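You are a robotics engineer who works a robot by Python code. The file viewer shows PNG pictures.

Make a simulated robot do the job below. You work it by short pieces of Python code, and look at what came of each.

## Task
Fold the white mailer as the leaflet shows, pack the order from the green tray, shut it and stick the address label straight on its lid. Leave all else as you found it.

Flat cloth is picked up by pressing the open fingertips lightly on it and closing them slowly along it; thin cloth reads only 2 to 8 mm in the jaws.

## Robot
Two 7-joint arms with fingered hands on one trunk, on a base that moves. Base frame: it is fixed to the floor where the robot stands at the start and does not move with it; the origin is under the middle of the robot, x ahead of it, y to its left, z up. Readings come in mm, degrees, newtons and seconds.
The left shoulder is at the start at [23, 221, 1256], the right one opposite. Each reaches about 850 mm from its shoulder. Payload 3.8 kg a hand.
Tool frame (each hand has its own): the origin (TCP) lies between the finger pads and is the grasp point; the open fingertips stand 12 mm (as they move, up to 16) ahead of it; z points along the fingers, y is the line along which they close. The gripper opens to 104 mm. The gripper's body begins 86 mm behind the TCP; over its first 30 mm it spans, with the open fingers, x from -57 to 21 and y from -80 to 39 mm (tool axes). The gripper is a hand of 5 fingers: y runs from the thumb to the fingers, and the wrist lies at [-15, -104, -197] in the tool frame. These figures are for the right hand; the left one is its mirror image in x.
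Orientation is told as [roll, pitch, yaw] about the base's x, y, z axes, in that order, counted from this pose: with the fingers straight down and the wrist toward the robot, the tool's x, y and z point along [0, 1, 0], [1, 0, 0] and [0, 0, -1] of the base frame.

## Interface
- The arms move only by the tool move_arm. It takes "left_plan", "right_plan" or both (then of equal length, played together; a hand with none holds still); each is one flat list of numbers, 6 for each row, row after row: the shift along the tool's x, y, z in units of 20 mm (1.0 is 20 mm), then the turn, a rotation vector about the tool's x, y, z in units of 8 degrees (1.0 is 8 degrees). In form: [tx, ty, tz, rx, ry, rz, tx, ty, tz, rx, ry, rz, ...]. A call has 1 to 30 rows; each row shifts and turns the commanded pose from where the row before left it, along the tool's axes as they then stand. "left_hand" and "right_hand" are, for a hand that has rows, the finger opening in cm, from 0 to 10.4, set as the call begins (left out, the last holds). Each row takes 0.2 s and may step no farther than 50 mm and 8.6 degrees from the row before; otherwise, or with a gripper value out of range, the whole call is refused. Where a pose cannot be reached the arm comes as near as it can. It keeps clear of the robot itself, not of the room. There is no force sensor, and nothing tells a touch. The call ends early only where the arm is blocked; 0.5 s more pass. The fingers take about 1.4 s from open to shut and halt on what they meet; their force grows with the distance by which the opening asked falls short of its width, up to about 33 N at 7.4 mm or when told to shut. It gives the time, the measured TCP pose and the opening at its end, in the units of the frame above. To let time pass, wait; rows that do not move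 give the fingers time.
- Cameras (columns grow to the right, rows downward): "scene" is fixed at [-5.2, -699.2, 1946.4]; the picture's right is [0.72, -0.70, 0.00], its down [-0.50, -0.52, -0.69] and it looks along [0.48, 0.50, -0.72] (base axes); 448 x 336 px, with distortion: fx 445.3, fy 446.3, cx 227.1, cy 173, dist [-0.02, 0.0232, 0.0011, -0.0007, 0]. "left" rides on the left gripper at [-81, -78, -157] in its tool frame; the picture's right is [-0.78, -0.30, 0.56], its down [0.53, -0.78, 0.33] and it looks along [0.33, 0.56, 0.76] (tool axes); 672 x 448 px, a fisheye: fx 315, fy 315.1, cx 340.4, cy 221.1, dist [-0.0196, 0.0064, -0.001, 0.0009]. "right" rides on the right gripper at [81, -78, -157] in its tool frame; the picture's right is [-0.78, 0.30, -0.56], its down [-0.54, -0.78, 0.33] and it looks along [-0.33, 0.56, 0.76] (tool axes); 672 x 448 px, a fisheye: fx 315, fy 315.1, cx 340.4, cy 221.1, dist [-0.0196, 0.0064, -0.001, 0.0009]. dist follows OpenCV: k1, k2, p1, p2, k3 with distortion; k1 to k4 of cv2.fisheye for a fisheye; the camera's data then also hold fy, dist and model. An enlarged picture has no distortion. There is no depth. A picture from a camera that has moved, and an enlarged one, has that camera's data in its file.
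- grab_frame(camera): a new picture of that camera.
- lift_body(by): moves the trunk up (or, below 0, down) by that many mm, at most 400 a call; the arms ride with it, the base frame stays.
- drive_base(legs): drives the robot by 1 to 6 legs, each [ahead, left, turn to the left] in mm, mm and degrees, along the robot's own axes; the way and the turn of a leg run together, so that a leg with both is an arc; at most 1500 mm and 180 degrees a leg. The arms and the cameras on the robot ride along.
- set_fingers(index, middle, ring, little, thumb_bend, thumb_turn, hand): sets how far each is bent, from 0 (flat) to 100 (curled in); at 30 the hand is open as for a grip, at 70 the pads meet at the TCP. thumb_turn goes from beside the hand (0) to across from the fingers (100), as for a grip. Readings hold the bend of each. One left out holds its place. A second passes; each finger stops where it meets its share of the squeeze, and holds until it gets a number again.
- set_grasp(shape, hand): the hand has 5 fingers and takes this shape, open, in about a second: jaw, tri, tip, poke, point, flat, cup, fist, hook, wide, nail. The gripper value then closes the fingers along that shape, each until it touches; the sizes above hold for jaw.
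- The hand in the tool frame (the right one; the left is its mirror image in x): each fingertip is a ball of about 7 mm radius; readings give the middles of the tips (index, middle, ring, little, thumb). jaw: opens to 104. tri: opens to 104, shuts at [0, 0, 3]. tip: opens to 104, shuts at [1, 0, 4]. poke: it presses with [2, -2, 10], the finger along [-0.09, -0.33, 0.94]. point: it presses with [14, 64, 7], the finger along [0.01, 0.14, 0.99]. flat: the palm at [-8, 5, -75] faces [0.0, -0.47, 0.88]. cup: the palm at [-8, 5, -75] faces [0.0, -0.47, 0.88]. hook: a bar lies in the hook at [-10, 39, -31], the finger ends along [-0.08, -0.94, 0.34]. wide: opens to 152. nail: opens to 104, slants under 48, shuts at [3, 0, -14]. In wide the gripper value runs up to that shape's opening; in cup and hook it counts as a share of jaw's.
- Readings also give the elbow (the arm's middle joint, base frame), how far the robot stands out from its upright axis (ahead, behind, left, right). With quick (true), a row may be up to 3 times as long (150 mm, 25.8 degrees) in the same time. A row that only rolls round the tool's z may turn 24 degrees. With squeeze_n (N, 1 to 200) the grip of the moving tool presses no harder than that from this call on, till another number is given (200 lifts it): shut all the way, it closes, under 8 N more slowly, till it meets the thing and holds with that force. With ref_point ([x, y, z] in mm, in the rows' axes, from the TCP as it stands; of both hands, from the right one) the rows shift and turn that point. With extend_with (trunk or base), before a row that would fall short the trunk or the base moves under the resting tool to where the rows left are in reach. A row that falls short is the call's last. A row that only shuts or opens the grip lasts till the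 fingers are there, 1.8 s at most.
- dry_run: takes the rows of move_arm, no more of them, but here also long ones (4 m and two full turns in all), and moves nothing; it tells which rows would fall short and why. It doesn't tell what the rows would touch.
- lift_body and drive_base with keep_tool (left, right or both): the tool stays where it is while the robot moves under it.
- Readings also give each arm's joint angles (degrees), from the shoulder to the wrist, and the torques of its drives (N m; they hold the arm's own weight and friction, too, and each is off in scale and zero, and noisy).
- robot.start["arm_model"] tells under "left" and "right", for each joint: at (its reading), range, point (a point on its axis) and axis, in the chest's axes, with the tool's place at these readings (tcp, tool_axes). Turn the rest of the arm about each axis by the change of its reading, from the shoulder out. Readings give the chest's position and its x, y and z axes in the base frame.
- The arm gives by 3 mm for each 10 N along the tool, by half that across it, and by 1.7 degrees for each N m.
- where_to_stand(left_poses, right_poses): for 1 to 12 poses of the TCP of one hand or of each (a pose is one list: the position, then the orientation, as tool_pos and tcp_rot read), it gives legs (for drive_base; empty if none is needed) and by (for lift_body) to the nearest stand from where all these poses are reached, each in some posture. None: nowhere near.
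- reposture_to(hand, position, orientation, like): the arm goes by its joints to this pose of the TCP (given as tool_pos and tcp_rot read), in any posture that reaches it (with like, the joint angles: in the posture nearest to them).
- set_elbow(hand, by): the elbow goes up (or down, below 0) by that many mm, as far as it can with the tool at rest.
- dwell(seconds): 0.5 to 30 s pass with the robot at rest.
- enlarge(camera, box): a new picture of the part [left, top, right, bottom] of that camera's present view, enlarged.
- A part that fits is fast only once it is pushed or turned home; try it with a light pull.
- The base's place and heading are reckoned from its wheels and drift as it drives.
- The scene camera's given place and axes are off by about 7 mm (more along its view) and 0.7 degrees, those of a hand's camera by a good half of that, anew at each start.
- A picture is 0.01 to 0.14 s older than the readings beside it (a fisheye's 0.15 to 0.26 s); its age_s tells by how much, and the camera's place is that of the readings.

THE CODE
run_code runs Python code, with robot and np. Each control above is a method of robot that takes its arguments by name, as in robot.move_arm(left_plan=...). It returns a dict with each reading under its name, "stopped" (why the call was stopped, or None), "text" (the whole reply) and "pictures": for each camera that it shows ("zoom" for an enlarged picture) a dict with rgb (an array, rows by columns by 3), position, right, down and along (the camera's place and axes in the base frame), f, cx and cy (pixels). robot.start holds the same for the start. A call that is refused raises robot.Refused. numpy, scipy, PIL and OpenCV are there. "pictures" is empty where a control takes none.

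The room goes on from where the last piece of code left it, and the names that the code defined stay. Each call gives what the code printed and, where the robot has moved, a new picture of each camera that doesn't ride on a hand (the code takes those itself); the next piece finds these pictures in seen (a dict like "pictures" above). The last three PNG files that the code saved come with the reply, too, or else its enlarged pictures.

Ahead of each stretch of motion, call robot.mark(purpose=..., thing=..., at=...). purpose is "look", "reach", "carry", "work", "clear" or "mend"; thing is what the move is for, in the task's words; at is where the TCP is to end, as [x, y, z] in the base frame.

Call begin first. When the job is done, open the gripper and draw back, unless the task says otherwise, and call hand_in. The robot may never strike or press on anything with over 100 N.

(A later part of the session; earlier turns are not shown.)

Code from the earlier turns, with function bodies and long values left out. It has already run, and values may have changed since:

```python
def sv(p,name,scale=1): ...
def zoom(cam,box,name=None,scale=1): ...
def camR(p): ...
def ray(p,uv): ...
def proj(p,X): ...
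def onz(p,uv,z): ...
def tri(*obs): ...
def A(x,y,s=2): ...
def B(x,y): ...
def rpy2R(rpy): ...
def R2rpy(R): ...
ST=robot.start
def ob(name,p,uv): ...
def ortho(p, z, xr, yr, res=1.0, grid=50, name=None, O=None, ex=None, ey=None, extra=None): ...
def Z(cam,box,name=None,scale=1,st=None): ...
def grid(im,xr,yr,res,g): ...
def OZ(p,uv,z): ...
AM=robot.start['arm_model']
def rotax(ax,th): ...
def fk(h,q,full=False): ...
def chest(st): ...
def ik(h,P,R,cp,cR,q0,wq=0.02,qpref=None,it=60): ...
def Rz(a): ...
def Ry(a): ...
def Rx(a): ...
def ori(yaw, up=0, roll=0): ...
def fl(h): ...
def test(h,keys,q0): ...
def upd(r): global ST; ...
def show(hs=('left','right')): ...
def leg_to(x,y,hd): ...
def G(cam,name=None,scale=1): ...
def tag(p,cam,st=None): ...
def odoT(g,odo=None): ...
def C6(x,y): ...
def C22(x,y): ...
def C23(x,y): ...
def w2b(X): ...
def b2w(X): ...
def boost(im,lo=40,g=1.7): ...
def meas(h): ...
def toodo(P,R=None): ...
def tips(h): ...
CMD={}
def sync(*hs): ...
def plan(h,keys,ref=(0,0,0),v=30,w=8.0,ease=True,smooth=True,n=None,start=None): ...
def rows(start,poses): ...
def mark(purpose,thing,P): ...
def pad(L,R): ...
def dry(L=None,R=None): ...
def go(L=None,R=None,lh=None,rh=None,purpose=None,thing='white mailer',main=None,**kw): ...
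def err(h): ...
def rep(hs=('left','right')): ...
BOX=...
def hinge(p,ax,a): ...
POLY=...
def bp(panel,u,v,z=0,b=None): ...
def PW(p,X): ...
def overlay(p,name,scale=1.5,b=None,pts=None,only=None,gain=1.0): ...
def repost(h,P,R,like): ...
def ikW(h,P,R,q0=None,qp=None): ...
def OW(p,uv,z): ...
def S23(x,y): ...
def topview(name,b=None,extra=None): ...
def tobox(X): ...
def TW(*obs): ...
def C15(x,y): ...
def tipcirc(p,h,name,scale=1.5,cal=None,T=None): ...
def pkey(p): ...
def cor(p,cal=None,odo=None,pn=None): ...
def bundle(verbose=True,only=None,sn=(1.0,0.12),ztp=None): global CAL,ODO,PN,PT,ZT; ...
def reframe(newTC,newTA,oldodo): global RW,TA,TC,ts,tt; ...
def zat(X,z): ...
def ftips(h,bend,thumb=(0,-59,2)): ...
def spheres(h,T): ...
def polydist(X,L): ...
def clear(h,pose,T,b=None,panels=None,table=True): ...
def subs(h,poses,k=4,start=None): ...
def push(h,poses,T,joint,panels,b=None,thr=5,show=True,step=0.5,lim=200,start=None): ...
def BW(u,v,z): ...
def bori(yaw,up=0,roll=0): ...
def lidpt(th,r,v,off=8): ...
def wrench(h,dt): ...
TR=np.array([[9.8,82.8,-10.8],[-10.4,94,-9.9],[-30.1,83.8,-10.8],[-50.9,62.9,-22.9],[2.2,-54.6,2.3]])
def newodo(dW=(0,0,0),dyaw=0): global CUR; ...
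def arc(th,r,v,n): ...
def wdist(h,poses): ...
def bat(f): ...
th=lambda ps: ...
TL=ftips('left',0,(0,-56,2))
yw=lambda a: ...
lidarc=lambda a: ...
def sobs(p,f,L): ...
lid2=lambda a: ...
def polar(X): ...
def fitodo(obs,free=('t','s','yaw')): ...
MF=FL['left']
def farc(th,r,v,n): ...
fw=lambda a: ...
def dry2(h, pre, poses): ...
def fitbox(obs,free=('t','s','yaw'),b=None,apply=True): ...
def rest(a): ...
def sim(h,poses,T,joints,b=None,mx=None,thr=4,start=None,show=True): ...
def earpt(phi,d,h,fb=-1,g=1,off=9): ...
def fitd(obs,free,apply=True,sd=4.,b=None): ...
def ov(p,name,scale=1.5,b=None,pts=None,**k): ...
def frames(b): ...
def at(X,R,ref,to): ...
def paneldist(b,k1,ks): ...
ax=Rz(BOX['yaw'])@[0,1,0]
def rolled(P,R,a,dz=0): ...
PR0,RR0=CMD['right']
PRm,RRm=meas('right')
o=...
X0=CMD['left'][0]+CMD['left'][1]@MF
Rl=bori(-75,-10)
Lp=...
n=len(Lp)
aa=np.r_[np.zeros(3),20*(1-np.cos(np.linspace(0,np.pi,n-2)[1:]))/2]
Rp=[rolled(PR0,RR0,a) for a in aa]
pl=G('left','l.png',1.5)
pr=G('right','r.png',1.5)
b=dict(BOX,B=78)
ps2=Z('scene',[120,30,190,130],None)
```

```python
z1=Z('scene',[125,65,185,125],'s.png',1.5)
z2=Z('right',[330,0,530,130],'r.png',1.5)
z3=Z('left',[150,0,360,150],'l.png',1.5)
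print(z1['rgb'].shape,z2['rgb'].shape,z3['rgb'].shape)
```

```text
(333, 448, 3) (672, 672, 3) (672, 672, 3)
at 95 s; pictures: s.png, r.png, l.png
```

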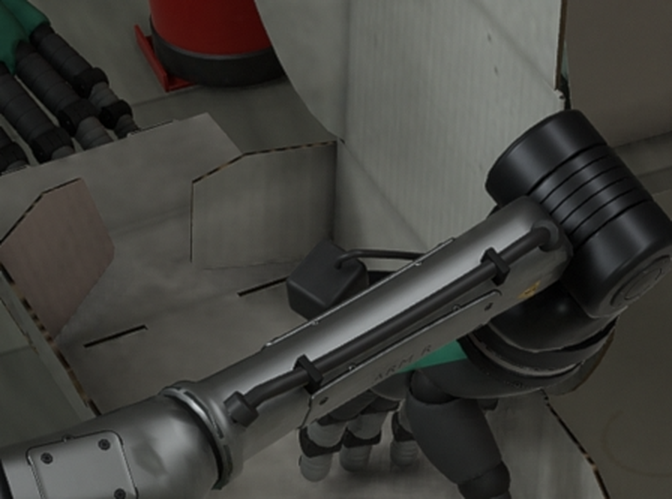

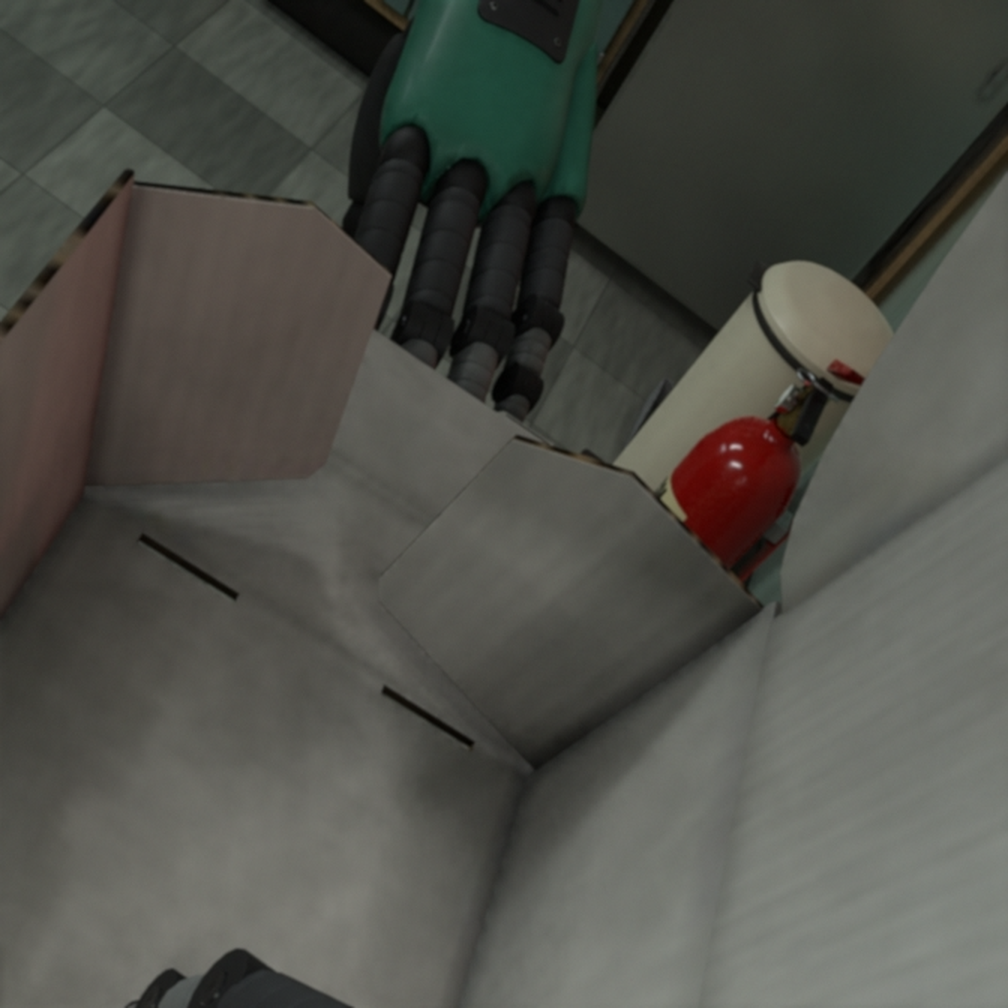

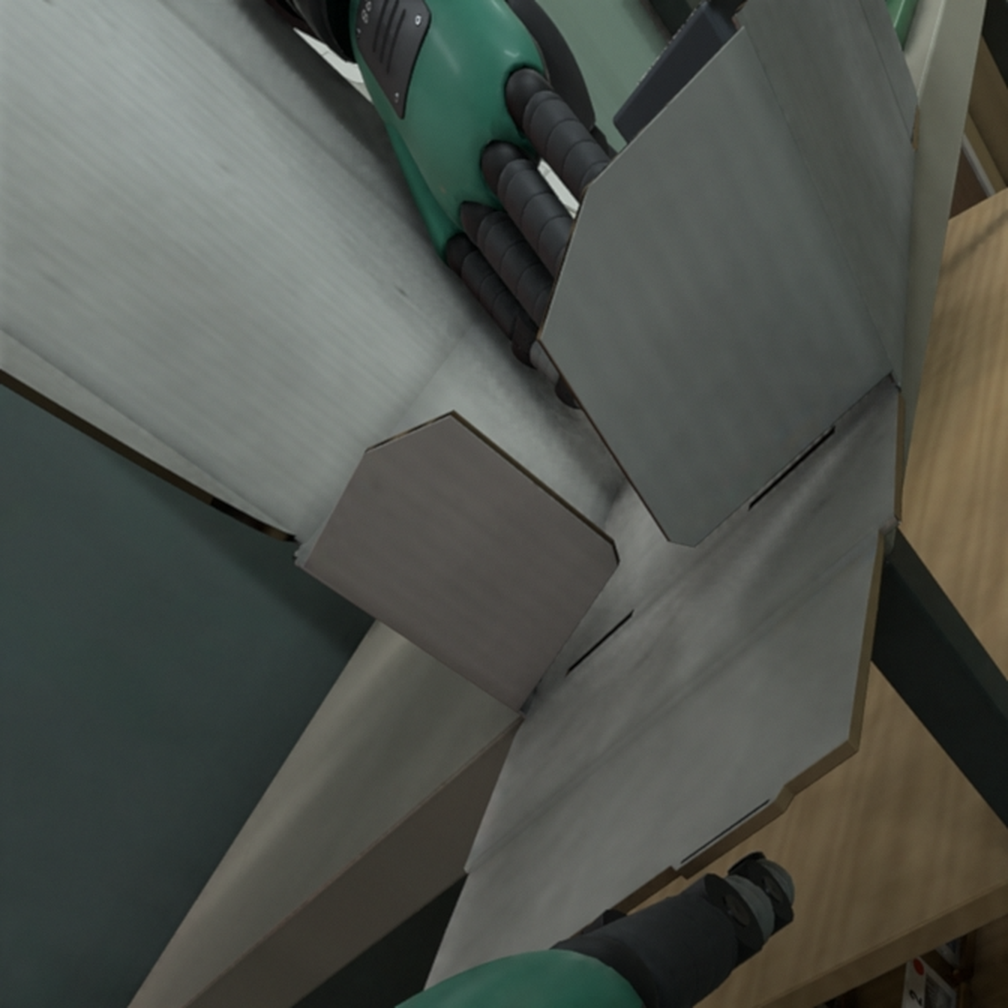

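```python
obs=sobs(z1,C15,[(80,179,'eFL',-126.5,184),(43,195,'eFL',-139.5,159),(192,182,'eBL',126.5,184),(243,155,'eBL',139.5,159),(84,346,'base',-55,110.5),(146,327,'base',-24,110.5),(238,295,'base',24,110.5),(208,114,'iL',69.3,262)])
obs+=sobs(z2,C15,[(390,273,'eFL',-126.5,184),(312,204,'eFL',-139.5,159),(131,172,'F',-144,114),(517,438,'eBL',126.5,184),(634,473,'eBL',139.5,159),(141,537,'base',-55,110.5),(237,598,'base',-24,110.5),(384,689,'base',24,110.5),(473,746,'base',55,110.5)])
obs+=sobs(z3,C15,[(539,339,'eFL',-126.5,184),(589,186,'eFL',-139.5,159),(453,412,'eBL',126.5,184),(367,450,'eBL',139.5,159),(834,429,'base',-55,110.5),(632,611,'base',24,110.5),(568,673,'base',55,110.5),(854,745,'iL',-69.3,262)])
obs+=sobs(ps2,A,[(377,131,'wL',263,166),(377,216,'wL',209,166),(463,123,'lid',290,106)])
b=fitd(obs,('t','s','yaw','F','B','eFL','eBL','oL','lid','wL'),b=dict(BOX,B=78,eFL=55))
for B_ in (b['B'],):
    print([ (th,round(paneldist(dict(b,oL=th),'iL',['wL','lid']),1)) for th in range(60,101,5)])
    print([ (th,round(paneldist(dict(b,oL=th),'eFL',['oL']),1)) for th in range(0,91,10)])
ov(z2,'r.png',1.5)
```

```text
{'t': 52.4, 's': -104.3, 'yaw': 4.1, 'F': 79.6, 'B': 80.2, 'eFL': 53.6, 'eBL': 83.1, 'oL': -0.8, 'lid': 0.4, 'wL': 29.3} hand offsets {'left': array([-2. ,  2.1,  1.2]), 'right': array([ 0.4, -3.9,  0.5])} res [1.4 2.7 0.3 1.2 0.8 1.1 1.1 0.9 0.3 1.3 0.7 0.7 0.4 0.9 0.6 0.9 0.4 1.3 2.8 0.4 0.8 1.6 1.4 0.3 0.8 0.4 0.2 0.7]
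[(60, np.float64(30.6)), (65, np.float64(20.7)), (70, np.float64(8.6)), (75, np.float64(0.1)), (80, np.float64(3.4)), (85, np.float64(6.3)), (90, np.float64(9.0)), (95, np.float64(11.6)), (100, np.float64(14.7))]
[(0, np.float64(4.2)), (10, np.float64(4.2)), (20, np.float64(0.0)), (30, np.float64(0.0)), (40, np.float64(0.2)), (50, np.float64(0.1)), (60, np.float64(0.1)), (70, np.float64(0.3)), (80, np.float64(0.0)), (90, np.float64(0.2))]
at 95 s; pictures: r.png
```

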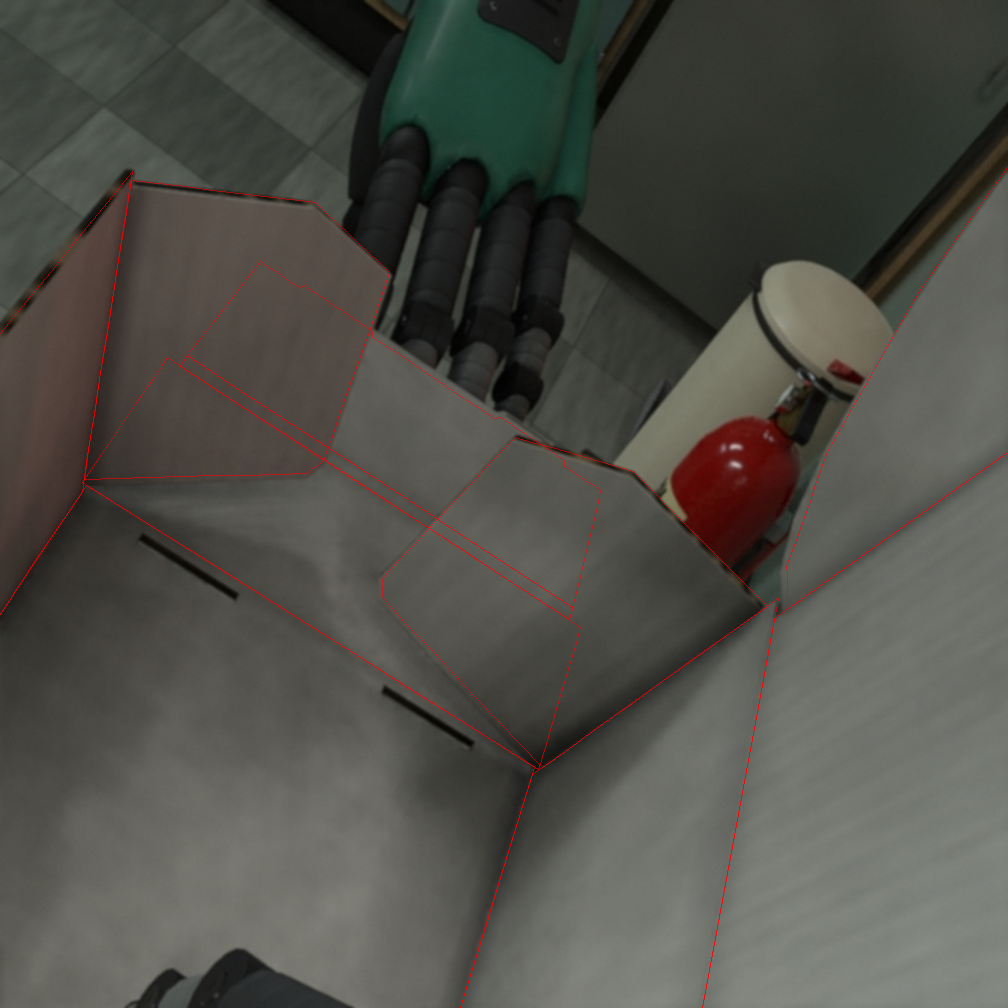

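```python
for a in (24,26,28,30,32):
    ps=[rolled(PR0,RR0,a)]
    r=robot.dry_run(right_plan=rows(CMD['right'],ps));print(a,wdist('right',ps),r['text'][:300])
print(AM['right']['range'] if 'range' in AM['right'] else AM['right'].keys())
PRm,RRm=meas('right')
for a in (0,4,6,8,10,12):
    ps=rolled(PRm,RRm,a);b=dict(BOX,B=90)
    while True:
        o=clear('right',ps,TR,b,['B','lid','tuck','wR','eBR'],False)
        if min(v[0] for v in o.values())>=0 or b['B']<50: break
        b['B']-=0.5
    print(a,b['B'],o,np.round(tobox(ps[0]+TR@ps[1].T)).tolist())
```

```text
24 [608] every row is in reach
right fingertips at the last pose, as now bent (base frame): [[680.0, 421.0, 859.0], [703.0, 425.0, 844.0], [722.0, 412.0, 843.0], [736.0, 391.0, 854.0], [682.0, 279.0, 870.0]]
26 [616] every row is in reach
right fingertips at the last pose, as now bent (base frame): [[681.0, 421.0, 860.0], [703.0, 425.0, 845.0], [721.0, 412.0, 843.0], [736.0, 391.0, 853.0], [682.0, 278.0, 870.0]]
28 [623] every row is in reach
right fingertips at the last pose, as now bent (base frame): [[681.0, 420.0, 861.0], [703.0, 425.0, 845.0], [721.0, 412.0, 842.0], [736.0, 391.0, 852.0], [683.0, 278.0, 870.0]]
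30 [631] every row is in reach
right fingertips at the last pose, as now bent (base frame): [[682.0, 420.0, 862.0], [703.0, 425.0, 845.0], [721.0, 412.0, 842.0], [737.0, 391.0, 851.0], [684.0, 278.0, 869.0]]
32 [639] right hand would fall short: row 1 (row 1: the arm is stretched; short by 3.0 mm and 4.0 degrees; the last pose is in reach with the trunk moved by -150.0 mm; with extend_with the robot looks for a place from which the rows are in reach)
right fingertips at the last pose, as now bent (base frame): [
[[-66.0, 170.0], [-23.0, 147.0], [-147.0, 147.0], [2.0, 144.0], [-164.0, 164.0], [-115.0, 115.0], [-172.0, 172.0]]
0 76.0 {'B': (5.0, 'little', [87, -61, 13]), 'lid': (6.4, 'palm', [153, -102, 22]), 'tuck': (53.8, 'wrist', [288, -192, 14]), 'wR': (0.2, 'wrist', [288, -192, 14]), 'eBR': (11.4, 'palm', [153, -102, 22])} [[2.0, -44.0, 17.0], [21.0, -33.0, 10.0], [41.0, -43.0, 8.0], [65.0, -61.0, 18.0], [12.0, -181.0, 28.0]]
4 70.5 {'B': (4.9, 'little', [84, -61, 13]), 'lid': (8.0, 'palm', [149, -102, 24]), 'tuck': (55.0, 'wrist', [284, -193, 19]), 'wR': (0.3, 'wrist', [284, -193, 19]), 'eBR': (11.6, 'palm', [149, -102, 24])} [[3.0, -44.0, 19.0], [22.0, -33.0, 10.0], [41.0, -43.0, 7.0], [66.0, -61.0, 16.0], [13.0, -181.0, 29.0]]
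6 68.0 {'B': (4.7, 'little', [82, -61, 13]), 'lid': (8.4, 'palm', [148, -102, 24]), 'tuck': (55.5, 'wrist', [283, -193, 21]), 'wR': (0.3, 'wrist', [283, -193, 21]), 'eBR': (11.5, 'palm', [147, -102, 24])} [[4.0, -44.0, 20.0], [22.0, -33.0, 11.0], [41.0, -43.0, 7.0], [66.0, -61.0, 14.0], [14.0, -181.0, 29.0]]
8 65.5 {'B': (4.4, 'little', [81, -61, 12]), 'lid': (8.7, 'palm', [146, -102, 24]), 'tuck': (56.1, 'wrist', [281, -193, 22]), 'wR': (0.3, 'wrist', [281, -193, 22]), 'eBR': (11.5, 'palm', [146, -102, 24])} [[4.0, -44.0, 21.0], [22.0, -33.0, 11.0], [41.0, -43.0, 6.0], [66.0, -61.0, 13.0], [15.0, -181.0, 30.0]]
10 63.0 {'B': (4.0, 'little', [79, -61, 12]), 'lid': (8.8, 'palm', [144, -102, 25]), 'tuck': (56.6, 'wrist', [279, -193, 23]), 'wR': (0.4, 'wrist', [279, -193, 23]), 'eBR': (11.5, 'palm', [144, -102, 25])} [[4.0, -44.0, 22.0], [22.0, -33.0, 11.0], [41.0, -43.0, 6.0], [66.0, -61.0, 12.0], [15.0, -181.0, 31.0]]
12 60.5 {'B': (3.5, 'little', [78, -61, 12]), 'lid': (9.1, 'palm', [142, -102, 25]), 'tuck': (57.2, 'wrist', [278, -193, 25]), 'wR': (0.5, 'wrist', [278, -193, 25]), 'eBR': (11.5, 'palm', [142, -102, 25])} [[5.0, -44.0, 23.0], [22.0, -33.0, 12.0], [41.0, -43.0, 6.0], [66.0, -61.0, 11.0], [16.0, -181.0, 31.0]]
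at 95 s; pictures: scene
```

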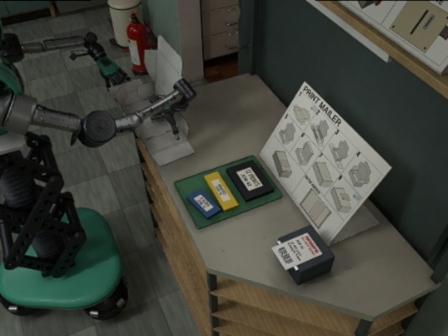

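```python
def warc(th,r,u,n,g=1):
    a=np.radians(th);return BW(u,g*(116.8+r*np.cos(a)-n*np.sin(a)),1+r*np.sin(a)+n*np.cos(a))
keys=[(warc(0,121,-2,-12),Rl)]+[(warc(th,120,-2,-8.3),bori(-75-th*0.08,-10-th*0.1)) for th in (12,24,36,46,55)]
Lp=plan('left',keys,MF,v=13)
n=len(Lp);print(n,wdist('left',Lp))
b=push('left',Lp,TL,'oL',['oL','pL','iL'],b=dict(BOX,oL=0,B=74),thr=6)
Rp=[rolled(PR0,RR0,a,dz=(a-20)/6) for a in np.r_[20+6*(1-np.cos(np.linspace(0,np.pi,6)[1:]))/2,np.ones(n-5)*26]]
r=dry(L=Lp,R=Rp)
```

```text
12 [544 536 531 527 523 519 515 511 507 503 499 497]
0 1.0 {'iL': (0.8, 'index', [-29, 270, -9])}
1 5.5 {'iL': (0.5, 'index', [-32, 269, -10])}
2 10.0 {'iL': (1.0, 'index', [-32, 269, -10])}
3 14.0 {'iL': (0.4, 'index', [-31, 265, -10])}
4 18.5 {'iL': (0.3, 'middle', [-8, 262, -10])}
5 23.0 {'iL': (0.0, 'middle', [-8, 262, -9])}
6 29.0 {'iL': (0.9, 'middle', [-2, 234, -9])}
7 34.5 {'iL': (0.2, 'middle', [-2, 234, -8])}
8 40.5 {'iL': (0.5, 'middle', [-2, 234, -9])}
9 46.5 {'iL': (0.8, 'middle', [-2, 234, -9])}
10 52.0 {'iL': (0.1, 'middle', [-2, 234, -8])}
11 55.5 {'iL': (0.7, 'middle', [-2, 234, -9])}
dry 12 rows: every row is in reach
left fingertips at the last pose, as now bent (base frame): [[718.0, 664.0, 948.0], [740.0, 652.0, 944.0], [763.0, 661.0, 947.0], [784.0, 683.0, 953.0], [731.0, 781.0, 884.0]]
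right fingertips at the last pose, as now bent (base frame): [[681.0, 421.0, 861.0], [703.0, 425.0, 846.0], [722.0, 412.0, 844.0], [736.0, 391.0, 854.0], [682.0, 278.0, 871.0]]
at 95 s; pictures: scene
```

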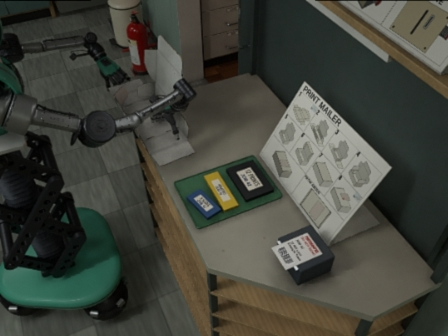

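```python
r=go(L=Lp,R=Rp,purpose='work',thing='left side wall of the white mailer',main='left')
rep()
BOX.update(oL=55,B=74)
pl=G('left'); pr=G('right')
ov(pl,'l.png',1.5,gain=1.3)
z2=Z('right',[330,0,530,130]);ov(z2,'r.png',1.5,gain=1.3)
ps2=Z('scene',[120,30,190,130],None)
ov(ps2,'s.png',2,gain=1.5)
```

```text
t 97.8 stopped None chest [209.0, 615.2, 1259.1]
left W [  0.8 177.1  46.6] [ -0.1 -15.7 -75.3] err [-1.  -0.3 -0.2] [-0.2  0.   0. ] gap 119.1 bend [0.0, 0.0, 1.0, 0.0, 32.0, 100.0]
   q [13.2, 44.9, -5.4, 85.2, 96.4, -80.7, -78.1] tq [9.96, 8.39, 6.11, 4.11, 1.28, 0.42, 0.05]
   tipsW [[11.5, 90.6, 97.2], [37.4, 83.9, 100.5], [54.7, 101.4, 96.3], [68.6, 130.0, 103.3], [-14.0, 203.8, 33.2]]
right W [  76.2 -228.7   21.6] [19.8 10.1 97.4] err [3.8 3.7 6.6] [ 3.5 -1.3 -0.1] gap 127.6 bend [15.0, 8.0, 12.0, 21.0, 33.0, 100.0]
   q [62.7, 8.5, -46.8, 32.5, 73.4, -95.4, -73.7] tq [8.52, 0.36, -3.0, 0.85, -2.03, -0.39, 0.28]
   tipsW [[56.7, -147.6, 22.5], [77.4, -133.5, 10.6], [97.3, -141.7, 7.6], [120.0, -159.1, 16.8], [103.9, -282.1, 27.1]]
at 98 s; pictures: scene, l.png, r.png, s.png
```

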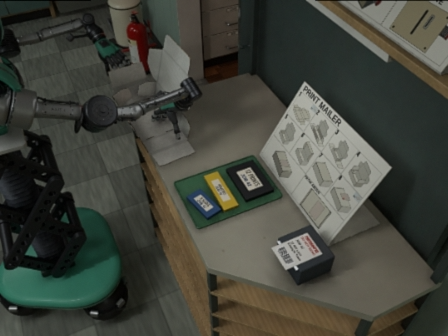

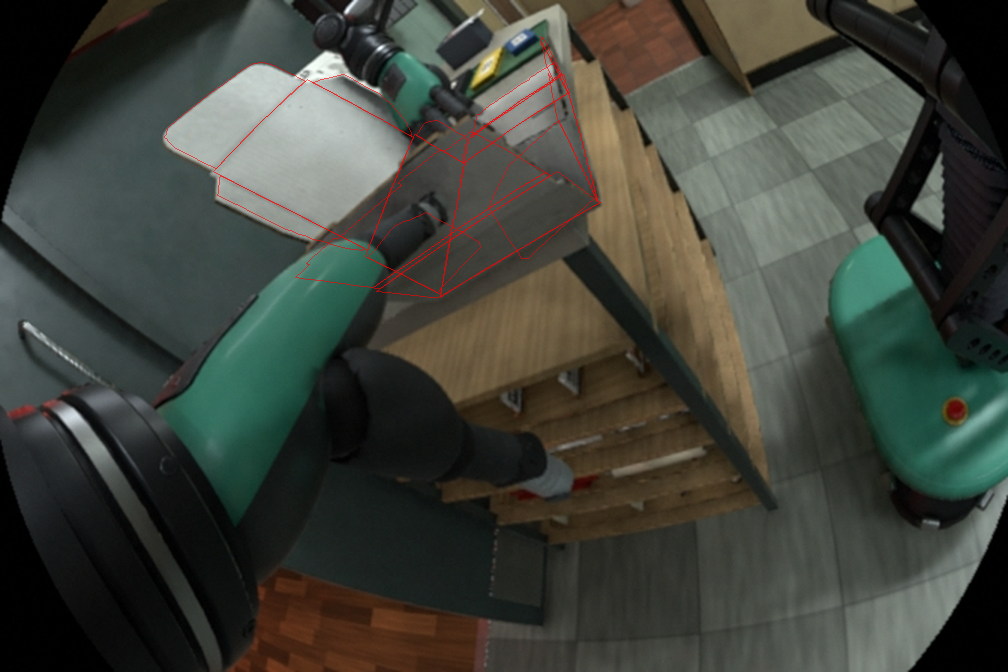

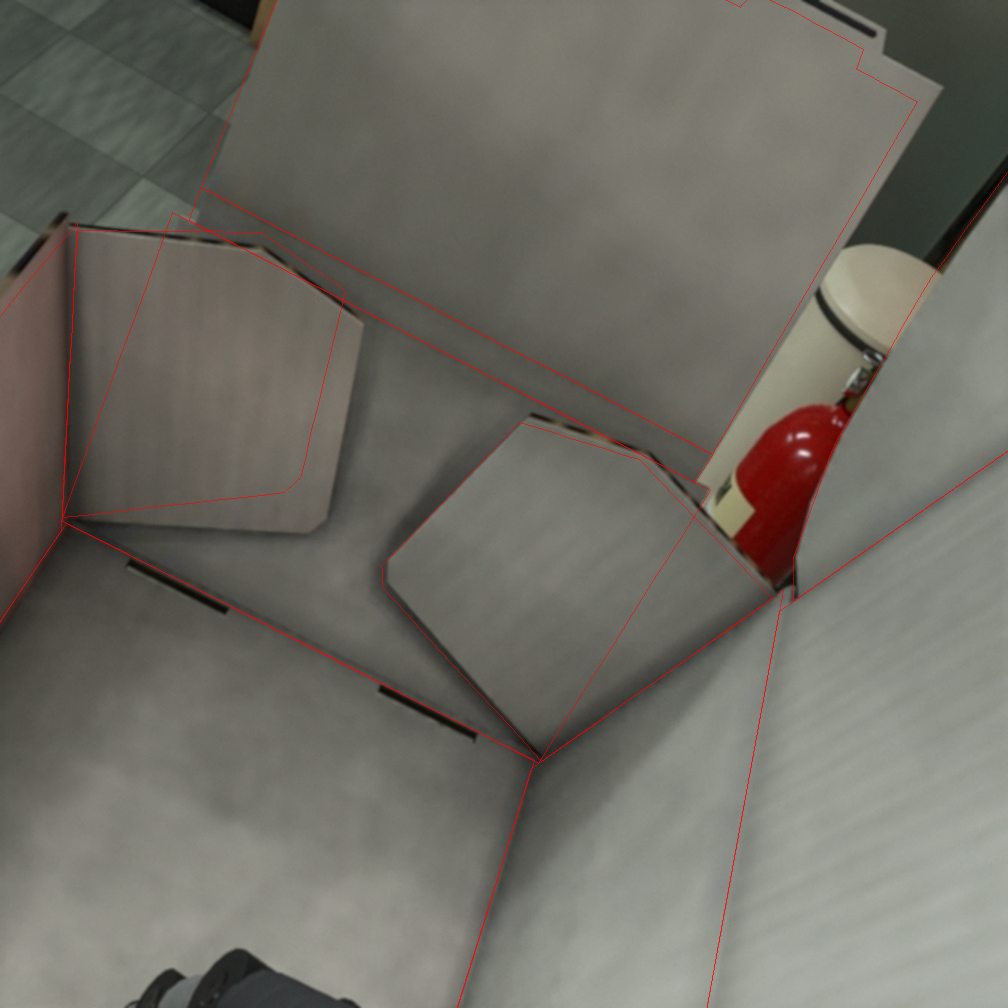

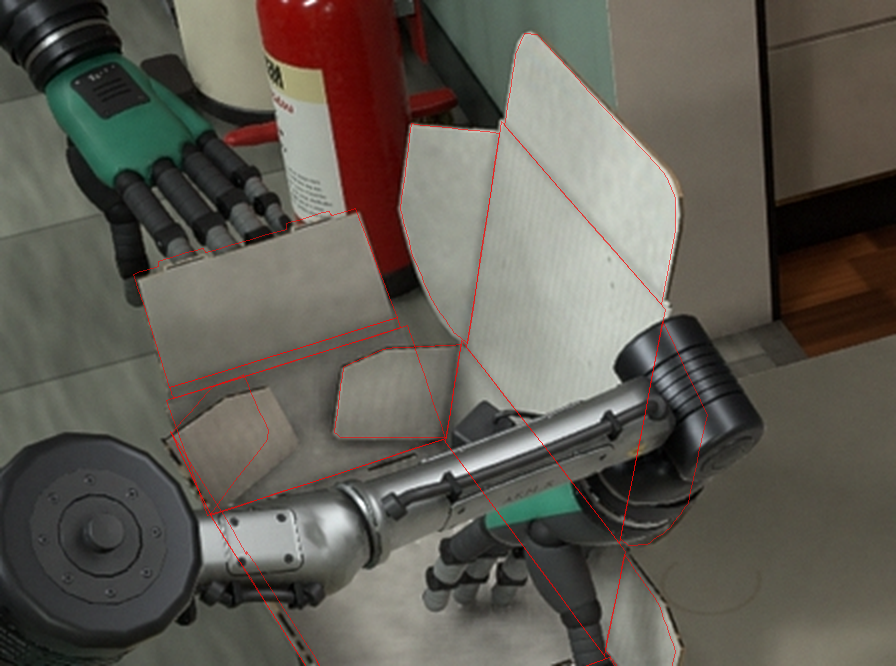

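```python
obs=sobs(z2,C15,[(363,322,'eFL',-126.5,184),(262,247,'eFL',-139.5,159),(65,213,'F',-144,114),(531,414,'eBL',126.5,184),(650,454,'eBL',139.5,159),(128,563,'base',-55,110.5),(228,610,'base',-24,110.5),(380,688,'base',24,110.5),(476,737,'base',55,110.5),(942,87,'iL',69.3,262)])
obs+=sobs(ps2,A,[(410,124,'wL',263,166),(399,207,'wL',209,166),(358,212,'iL',69.3,262),(138,278,'iL',-69.3,262),(341,368,'eBL',126.5,184),(274,387,'eFL',-126.5,184),(168,398,'oL',-76.5,188),(416,457,'base',55,110.5)])
b=fitd(obs,('t','s','yaw','F','B','eFL','eBL','oL','wL'),b=dict(BOX,eFL=70))
print([ (th,round(paneldist(dict(b,oL=th),'iL',['wL','lid']),1)) for th in range(60,101,5)])
for bd in (45,47,49,51): print(bd,ftips('left',bd)[:4].round(1).tolist())
```

```text
{'t': 52.3, 's': -104.6, 'yaw': 4.0, 'F': 74.7, 'B': 74.2, 'eFL': 80.2, 'eBL': 82.7, 'oL': 57.1, 'wL': 29.7} hand offsets {'right': array([-1. , -7.3, -0.4])} res [0.5 0.2 1.2 0.4 1.1 1.  1.3 0.8 0.8 0.6 0.3 1.4 1.9 2.2 1.1 1.7 1.5 0.9]
[(60, np.float64(32.8)), (65, np.float64(23.9)), (70, np.float64(15.7)), (75, np.float64(11.9)), (80, np.float64(13.1)), (85, np.float64(14.7)), (90, np.float64(16.9)), (95, np.float64(18.9)), (100, np.float64(21.6))]
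45 [[-6.0, 39.1, 3.6], [11.0, 37.7, 4.0], [27.4, 38.9, 0.0], [42.6, 43.5, -15.2]]
47 [[-6.0, 36.5, 3.7], [11.0, 35.0, 4.0], [27.4, 36.3, 0.0], [42.5, 41.3, -14.8]]
49 [[-6.0, 33.9, 3.7], [11.0, 32.3, 4.0], [27.3, 33.7, 0.0], [42.4, 39.1, -14.4]]
51 [[-6.0, 31.3, 3.8], [11.0, 29.7, 4.0], [27.3, 31.2, 0.0], [42.3, 36.7, -14.0]]
at 98 s; pictures: none, as the robot has not moved
```

```python
def jawT(h,gap):
    y=7+gap/2;bd=70-gap/104*40;T=ftips(h,bd,(0,-y-1,2.5));T[:3,1]=y;return T
def rollsim(h,poses,Ts,S='L',b=None,th0=None,top=94,thr=6):
    b=dict(b or BOX);o,p,i_='o'+S,'p'+S,'i'+S;al=b[p]+b[i_]
    for k,ps in enumerate(poses):
        T=Ts[k] if isinstance(Ts,list) else Ts
        Sx,N=spheres(h,T);X=ps[0]+Sx[:,:3]@ps[1].T
        def cl(b,pan,sel):
            F=frames(b);return min((polydist((X[sel]-F[q][:3,3])@F[q][:3,:3],POLY[q])-Sx[sel,3]-0.75).min() for q in pan)
        fg=N!='thumb'
        while cl(b,[o,p,i_],fg)<0 and al<185:
            if b[o]<top: b[o]+=0.5
            else: al+=1;b[p]=b[i_]=al/2
        bb=dict(b)
        while cl(bb,[o,p,i_],~fg)>0 and bb[o]>40: bb[o]-=1
        c=clear(h,ps,T,b)
        print(k,'th',round(b[o]),'al',round(al),'fall to',round(bb[o]),'tip',np.round(tobox(ps[0]+ps[1]@T[1])).astype(int).tolist(),'thumb',np.round(tobox(ps[0]+ps[1]@T[4])).astype(int).tolist(),{q:v for q,v in c.items() if v[0]<thr})
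    return b
TJ=jawT('left',60);MJ=TJ[1];print(TJ)
def inpt(al,r,u,n=8.3,th=92,g=1):
    # point n off the outer face of the inner panel, r from its hinge
    a0=np.radians(th);a1=a0+np.radians(al/2);a2=a0+np.radians(al)
    v=116.8+70*np.cos(a0)+6.5*np.cos(a1)+r*np.cos(a2)+n*np.sin(a2);z=1+70*np.sin(a0)+6.5*np.sin(a1)+r*np.sin(a2)-n*np.cos(a2)
    return BW(u,g*v,z)
u0=-8
keys=[(warc(78,120,u0,-8.3),bori(-86,-38)),(warc(90,120,u0,-8.3),bori(-88,-38)),(inpt(15,44,u0),bori(-88,-36)),(inpt(40,44,u0),bori(-88,-31)),(inpt(65,44,u0),bori(-88,-26))]
L1=plan('left',keys[:1],MJ,n=8,ease=False);L2=plan('left',keys[1:],MJ,v=13,start=L1[-1],ease=False)
Lp=L1+L2;print(len(L1),len(Lp),wdist('left',Lp))
for dur in (1.0,1.6,2.2):
    print('dur',dur)
    Ts=[]
    for k in range(len(Lp)):
        f=min(1,0.2*(k+1)/dur);Ts.append(TJ if f>=1 else ftips('left',47*f,(0,-56+18*f,2)))
    rollsim('left',Lp,Ts)
r=dry(L=Lp)
```

```text
[[ -6.   37.    3.7]
 [ 11.   37.    4. ]
 [ 27.4  37.    0. ]
 [ 42.5  41.4 -14.8]
 [ -0.  -38.    2.5]]
8 15 [497 498 499 500 502 503 505 507 506 506 501 494 489 485 483]
dur 1.0
0 th 57 al 0 fall to 39 tip [-5, 190, 90] thumb [-38, 320, 35] {'iL': (5.2, 'middle', [-5, 230, -13])}
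1 th 57 al 0 fall to 39 tip [-6, 190, 88] thumb [-35, 303, 40] {}
2 th 58 al 0 fall to 40 tip [-8, 190, 87] thumb [-33, 286, 45] {'iL': (0.5, 'middle', [-10, 265, -10])}
3 th 61 al 0 fall to 39 tip [-9, 190, 90] thumb [-31, 269, 51] {'iL': (0.4, 'middle', [-10, 264, -10])}
4 th 65 al 0 fall to 40 tip [-10, 187, 93] thumb [-28, 251, 57] {'iL': (0.1, 'middle', [-10, 268, -8])}
5 th 70 al 0 fall to 40 tip [-9, 174, 101] thumb [-27, 237, 62] {'iL': (0.8, 'middle', [-10, 265, -10])}
6 th 74 al 0 fall to 39 tip [-9, 162, 109] thumb [-25, 223, 67] {'iL': (0.4, 'middle', [-9, 263, -10])}
7 th 79 al 0 fall to 43 tip [-8, 149, 117] thumb [-23, 208, 72] {'iL': (0.7, 'index', [-25, 234, -9])}
8 th 85 al 0 fall to 47 tip [-8, 137, 119] thumb [-22, 197, 74] {'iL': (0.6, 'index', [-25, 234, -9])}
9 th 90 al 0 fall to 51 tip [-8, 126, 121] thumb [-21, 185, 76] {'iL': (0.4, 'index', [-25, 235, -8])}
10 th 94 al 4 fall to 56 tip [-8, 114, 122] thumb [-21, 174, 78] {'iL': (0.2, 'index', [-25, 235, -8])}
11 th 94 al 19 fall to 60 tip [-8, 102, 121] thumb [-21, 164, 80] {'iL': (0.7, 'index', [-25, 235, -9])}
12 th 94 al 33 fall to 64 tip [-8, 91, 117] thumb [-21, 155, 78] {'iL': (0.2, 'index', [-25, 235, -8])}
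13 th 94 al 48 fall to 71 tip [-8, 81, 110] thumb [-21, 147, 75] {'iL': (0.5, 'index', [-25, 235, -9])}
14 th 94 al 63 fall to 77 tip [-8, 73, 101] thumb [-21, 141, 70] {'iL': (0.6, 'middle', [-8, 234, -9])}
dur 1.6
0 th 58 al 0 fall to 40 tip [-4, 186, 96] thumb [-38, 322, 34] {'iL': (0.3, 'middle', [-4, 232, -8])}
1 th 60 al 0 fall to 39 tip [-5, 181, 97] thumb [-36, 306, 39] {'iL': (0.1, 'middle', [-5, 230, -8])}
2 th 63 al 0 fall to 40 tip [-6, 177, 99] thumb [-34, 290, 44] {'iL': (0.1, 'middle', [-6, 230, -8])}
3 th 65 al 0 fall to 39 tip [-7, 172, 101] thumb [-31, 274, 49] {'iL': (0.2, 'middle', [-7, 229, -8])}
4 th 69 al 0 fall to 40 tip [-8, 167, 104] thumb [-29, 258, 54] {'iL': (0.6, 'index', [-24, 229, -9])}
5 th 72 al 0 fall to 39 tip [-8, 162, 108] thumb [-27, 241, 60] {'iL': (0.7, 'index', [-25, 231, -9])}
6 th 76 al 0 fall to 40 tip [-8, 157, 112] thumb [-25, 225, 66] {'iL': (1.0, 'index', [-25, 233, -9])}
7 th 79 al 0 fall to 43 tip [-8, 149, 117] thumb [-23, 208, 72] {'iL': (0.7, 'index', [-25, 234, -9])}
8 th 85 al 0 fall to 47 tip [-8, 137, 119] thumb [-22, 197, 74] {'iL': (0.6, 'index', [-25, 234, -9])}
9 th 90 al 0 fall to 51 tip [-8, 126, 121] thumb [-21, 185, 76] {'iL': (0.4, 'index', [-25, 235, -8])}
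10 th 94 al 4 fall to 56 tip [-8, 114, 122] thumb [-21, 174, 78] {'iL': (0.2, 'index', [-25, 235, -8])}
11 th 94 al 19 fall to 60 tip [-8, 102, 121] thumb [-21, 164, 80] {'iL': (0.7, 'index', [-25, 235, -9])}
12 th 94 al 33 fall to 64 tip [-8, 91, 117] thumb [-21, 155, 78] {'iL': (0.2, 'index', [-25, 235, -8])}
13 th 94 al 48 fall to 71 tip [-8, 81, 110] thumb [-21, 147, 75] {'iL': (0.5, 'index', [-25, 235, -9])}
14 th 94 al 63 fall to 77 tip [-8, 73, 101] thumb [-21, 141, 70] {'iL': (0.6, 'middle', [-8, 234, -9])}
dur 2.2
0 th 59 al 0 fall to 39 tip [-4, 185, 98] thumb [-38, 322, 34] {'iL': (0.7, 'middle', [-3, 233, -9])}
1 th 63 al 0 fall to 39 tip [-5, 178, 102] thumb [-36, 307, 38] {'iL': (1.0, 'middle', [-5, 232, -9])}
2 th 67 al 0 fall to 40 tip [-6, 171, 106] thumb [-34, 292, 43] {'iL': (0.2, 'middle', [-6, 233, -8])}
3 th 71 al 0 fall to 40 tip [-6, 164, 110] thumb [-32, 276, 48] {'iL': (0.9, 'middle', [-6, 233, -9])}
4 th 74 al 0 fall to 39 tip [-7, 158, 113] thumb [-29, 260, 53] {'iL': (0.6, 'middle', [-7, 234, -9])}
5 th 78 al 0 fall to 40 tip [-7, 151, 117] thumb [-27, 244, 58] {'iL': (0.3, 'middle', [-7, 235, -8])}
6 th 82 al 0 fall to 40 tip [-7, 144, 121] thumb [-25, 228, 63] {'iL': (0.5, 'index', [-24, 238, -9])}
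7 th 86 al 0 fall to 42 tip [-7, 136, 126] thumb [-23, 212, 69] {'iL': (1.1, 'index', [-24, 242, -9])}
8 th 89 al 0 fall to 46 tip [-8, 130, 125] thumb [-22, 200, 73] {'iL': (0.6, 'index', [-24, 240, -9])}
9 th 92 al 0 fall to 51 tip [-8, 123, 123] thumb [-21, 187, 75] {'iL': (0.8, 'index', [-25, 238, -9])}
10 th 94 al 4 fall to 56 tip [-8, 114, 122] thumb [-21, 174, 78] {'iL': (0.2, 'index', [-25, 235, -8])}
11 th 94 al 19 fall to 60 tip [-8, 102, 121] thumb [-21, 164, 80] {'iL': (0.7, 'index', [-25, 235, -9])}
12 th 94 al 33 fall to 64 tip [-8, 91, 117] thumb [-21, 155, 78] {'iL': (0.2, 'index', [-25, 235, -8])}
13 th 94 al 48 fall to 71 tip [-8, 81, 110] thumb [-21, 147, 75] {'iL': (0.5, 'index', [-25, 235, -9])}
14 th 94 al 63 fall to 77 tip [-8, 73, 101] thumb [-21, 141, 70] {'iL': (0.6, 'middle', [-8, 234, -9])}
dry 15 rows: every row is in reach
left fingertips at the last pose, as now bent (base frame): [[673.0, 504.0, 1005.0], [693.0, 487.0, 1009.0], [717.0, 494.0, 1004.0], [742.0, 513.0, 1006.0], [700.0, 604.0, 921.0]]
at 98 s; pictures: scene
```

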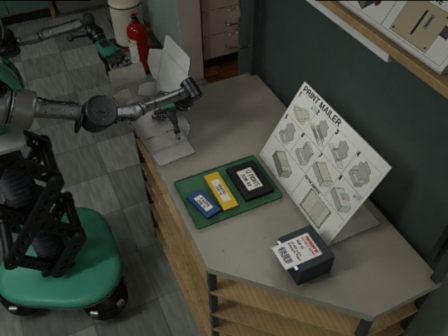

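```python
print(ST.keys()); print(ST['text'])
import linecache
src=[''.join(v[2]) for k,v in linecache.cache.items() if len(v)>2 and 'site-packages' not in k and '/usr/' not in k]
for s in src:
    for l in s.split('\n'):
        if 'set_grasp' in l or 'set_fingers' in l: print(l[:200])
```

```text
dict_keys(['stopped', 'text', 't', 'left_tool_pos', 'left_tcp_rot', 'left_finger_gap', 'left_shape', 'left_bend', 'left_fingertips', 'left_joint angles', 'left_joint torques', 'left_elbow', 'right_tool_pos', 'right_tcp_rot', 'right_finger_gap', 'right_shape', 'right_bend', 'right_fingertips', 'right_joint angles', 'right_joint torques', 'right_elbow', "left joints allow a turn about the tool's z of", "right joints allow a turn about the tool's z of", 'trunk travel left (down, up)', 'robot x, y, heading', 'stands out', 'chest position', 'chest axes'])
t: 97.8
left_tool_pos: [735.7, 750.3, 897.3]
left_tcp_rot: [-0.1, -15.7, -93.8]
left_finger_gap: 119.1
left_shape: fingers
left_bend: [0.0, 0.0, 1.0, 0.0, 32.0, 100.0]
left_fingertips: [[-11.7, 96.8, -25.3], [11.7, 110.3, -25.0], [32.8, 97.1, -24.4], [53.5, 75.8, -37.7], [-7.5, -32.1, 4.9]]
left_joint angles: [13.2, 44.9, -5.4, 85.2, 96.4, -80.7, -78.1]
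left_joint torques: [9.96, 8.39, 6.11, 4.11, 1.28, 0.42, 0.05]
left_elbow: [445.5, 988.2, 1057.2]
right_tool_pos: [678.1, 341.6, 872.3]
right_tcp_rot: [19.8, 10.1, 78.9]
right_finger_gap: 127.6
right_shape: fingers
right_bend: [15.0, 8.0, 12.0, 21.0, 33.0, 100.0]
right_fingertips: [[13.5, 81.5, -11.5], [-10.8, 94.7, -9.9], [-30.0, 84.7, -11.7], [-47.2, 63.2, -23.7], [-20.9, -56.6, -2.7]]
right_joint angles: [62.7, 8.5, -46.8, 32.5, 73.4, -95.4, -73.7]
right_joint torques: [8.52, 0.36, -3.0, 0.85, -2.03, -0.39, 0.28]
right_elbow: [422.9, 292.0, 1130.2]
left joints allow a turn about the tool's z of: [110.0, -160.0]
right joints allow a turn about the tool's z of: [170.0, 0.0]
trunk travel left (down, up): [-330.0, 127.0]
robot x, y, heading: [227.2, 608.7, -18.0]
stands out: [653.0, 326.0, 500.0, 341.0]
chest position: [209.0, 615.2, 1259.1]
chest axes: [[0.9504, -0.3083, -0.0422], [0.3086, 0.9512, -0.0003], [0.0402, -0.0127, 0.9991]]
upd(robot.set_grasp(shape='flat',hand='right'))
upd(robot.set_grasp(shape='flat',hand='left'))
upd(robot.set_fingers(index=12,middle=8,ring=13,little=20,thumb_bend=52,thumb_turn=97,hand='right'))
upd(robot.set_fingers(index=34,middle=34,ring=34,little=34,hand='left'))
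upd(robot.set_fingers(index=0,middle=0,ring=0,little=0,thumb_bend=30,thumb_turn=97,hand='left'))
upd(robot.set_fingers(thumb_bend=65,hand='left'));rep()
        if 'set_grasp' in l or 'set_fingers' in l: print(l[:200])
at 98 s; pictures: none, as the robot has not moved
```

```python
ks=[k for k,v in linecache.cache.items() if len(v)>2 and 'site-packages' not in k and '/usr/' not in k]
print(len(ks),ks[:5],ks[-3:])
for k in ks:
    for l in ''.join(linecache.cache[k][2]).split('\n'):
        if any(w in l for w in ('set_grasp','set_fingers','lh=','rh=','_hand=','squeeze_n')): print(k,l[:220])
```

```text
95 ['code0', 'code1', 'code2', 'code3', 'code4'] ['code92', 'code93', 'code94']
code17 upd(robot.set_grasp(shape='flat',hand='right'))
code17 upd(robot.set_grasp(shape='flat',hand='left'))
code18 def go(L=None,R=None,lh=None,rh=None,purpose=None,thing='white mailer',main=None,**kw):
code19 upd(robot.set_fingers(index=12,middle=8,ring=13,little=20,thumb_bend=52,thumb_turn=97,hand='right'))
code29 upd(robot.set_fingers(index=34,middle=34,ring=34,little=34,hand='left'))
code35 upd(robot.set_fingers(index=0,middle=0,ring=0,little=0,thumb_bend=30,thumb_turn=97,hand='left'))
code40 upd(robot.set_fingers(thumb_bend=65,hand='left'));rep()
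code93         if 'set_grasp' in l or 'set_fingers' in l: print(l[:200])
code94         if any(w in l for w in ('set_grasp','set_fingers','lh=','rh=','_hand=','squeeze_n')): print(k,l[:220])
at 98 s; pictures: none, as the robot has not moved
```

```python
keys=[(warc(66,123,-4,-8.3),bori(-82,-24)),(warc(78,127,-6,-8.3),bori(-85,-32)),(warc(90,131,u0,-8.3),bori(-87,-39))]
Lp=plan('left',keys,MF,v=13)
print(len(Lp),wdist('left',Lp))
rollsim('left',Lp,TL)
print('curl');bq=dict(BOX,oL=50)
for bd in (10,20,30): rollsim('left',[Lp[-1]],ftips('left',bd),b=bq)
r=dry(L=Lp)
if 'every row' in r['text']:
    r=go(L=Lp,purpose='work',thing='left side wall of the white mailer')
    rep()
    BOX.update(oL=90,eFL=90,eBL=90)
    pl=G('left');ov(pl,'l.png',1.5,gain=1.3)
    z2=Z('right',[330,0,530,130]);ov(z2,'r.png',1.5,gain=1.3)
    ps2=Z('scene',[120,30,190,130],None);ov(ps2,'s.png',2,gain=1.5)
```

```text
7 [501 509 516 523 529 534 537]
0 th 59 al 0 fall to 40 tip [-3, 187, 99] thumb [-39, 330, 28] {'iL': (0.6, 'middle', [-3, 235, -9])}
1 th 65 al 0 fall to 40 tip [-4, 177, 108] thumb [-35, 315, 25] {'iL': (0.6, 'middle', [-4, 237, -9])}
2 th 71 al 0 fall to 40 tip [-5, 166, 115] thumb [-32, 299, 23] {'iL': (0.9, 'middle', [-5, 238, -9])}
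3 th 76 al 0 fall to 39 tip [-6, 155, 121] thumb [-29, 282, 20] {'iL': (0.4, 'middle', [-6, 241, -8])}
4 th 82 al 0 fall to 39 tip [-7, 143, 126] thumb [-27, 264, 17] {'iL': (1.1, 'middle', [-6, 242, -9])}
5 th 88 al 0 fall to 40 tip [-7, 131, 130] thumb [-25, 246, 15] {'iL': (0.9, 'middle', [-7, 244, -9])}
6 th 91 al 0 fall to 40 tip [-8, 124, 132] thumb [-25, 236, 13] {'iL': (0.8, 'middle', [-8, 245, -9])}
curl
0 th 88 al 0 fall to 40 tip [-9, 128, 114] thumb [-25, 238, 11] {'iL': (0.3, 'middle', [-8, 228, -8])}
0 th 84 al 0 fall to 40 tip [-9, 136, 97] thumb [-25, 238, 11] {'iL': (0.8, 'middle', [-9, 212, -9])}
0 th 76 al 0 fall to 40 tip [-9, 146, 84] thumb [-25, 238, 11] {'pL': (3.1, 'middle', [-9, 202, -8]), 'iL': (0.2, 'middle', [-9, 202, -8])}
dry 7 rows: every row is in reach
left fingertips at the last pose, as now bent (base frame): [[697.0, 604.0, 981.0], [717.0, 588.0, 988.0], [741.0, 594.0, 980.0], [765.0, 614.0, 977.0], [718.0, 683.0, 876.0]]
t 99.7 stopped None chest [208.3, 615.8, 1259.1]
left W [14.7 85.8 51.1] [  0.5 -39.5 -83.6] err [-1.7 -1.1  1.5] [-0.5 -0.4 -0.3] gap 118.2 bend [0.0, 0.0, 1.0, 0.0, 32.0, 100.0]
   q [19.2, 30.8, -6.4, 71.8, 107.9, -87.2, -91.8] tq [9.71, 5.72, 3.06, 3.13, 0.0, 0.58, 0.08]
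   tipsW [[9.0, 26.1, 131.2], [33.3, 18.3, 146.5], [53.8, 30.6, 131.9], [71.4, 57.8, 128.8], [4.9, 106.4, 26.9]]
right W [  73.9 -230.    21.9] [19.9 10.  97.5] err [1.5 2.4 6.9] [ 3.6 -1.2  0. ] gap 127.6 bend [15.0, 8.0, 12.0, 21.0, 33.0, 100.0]
   q [62.7, 8.5, -46.8, 32.5, 73.4, -95.5, -73.9] tq [8.87, -0.61, -3.0, 0.79, -1.99, -0.21, 0.39]
   tipsW [[54.3, -149.0, 22.9], [74.9, -134.8, 11.0], [95.4, -143.6, 7.4], [117.5, -160.4, 17.1], [101.7, -283.4, 27.2]]
at 101 s; pictures: scene, l.png, r.png, s.png
```

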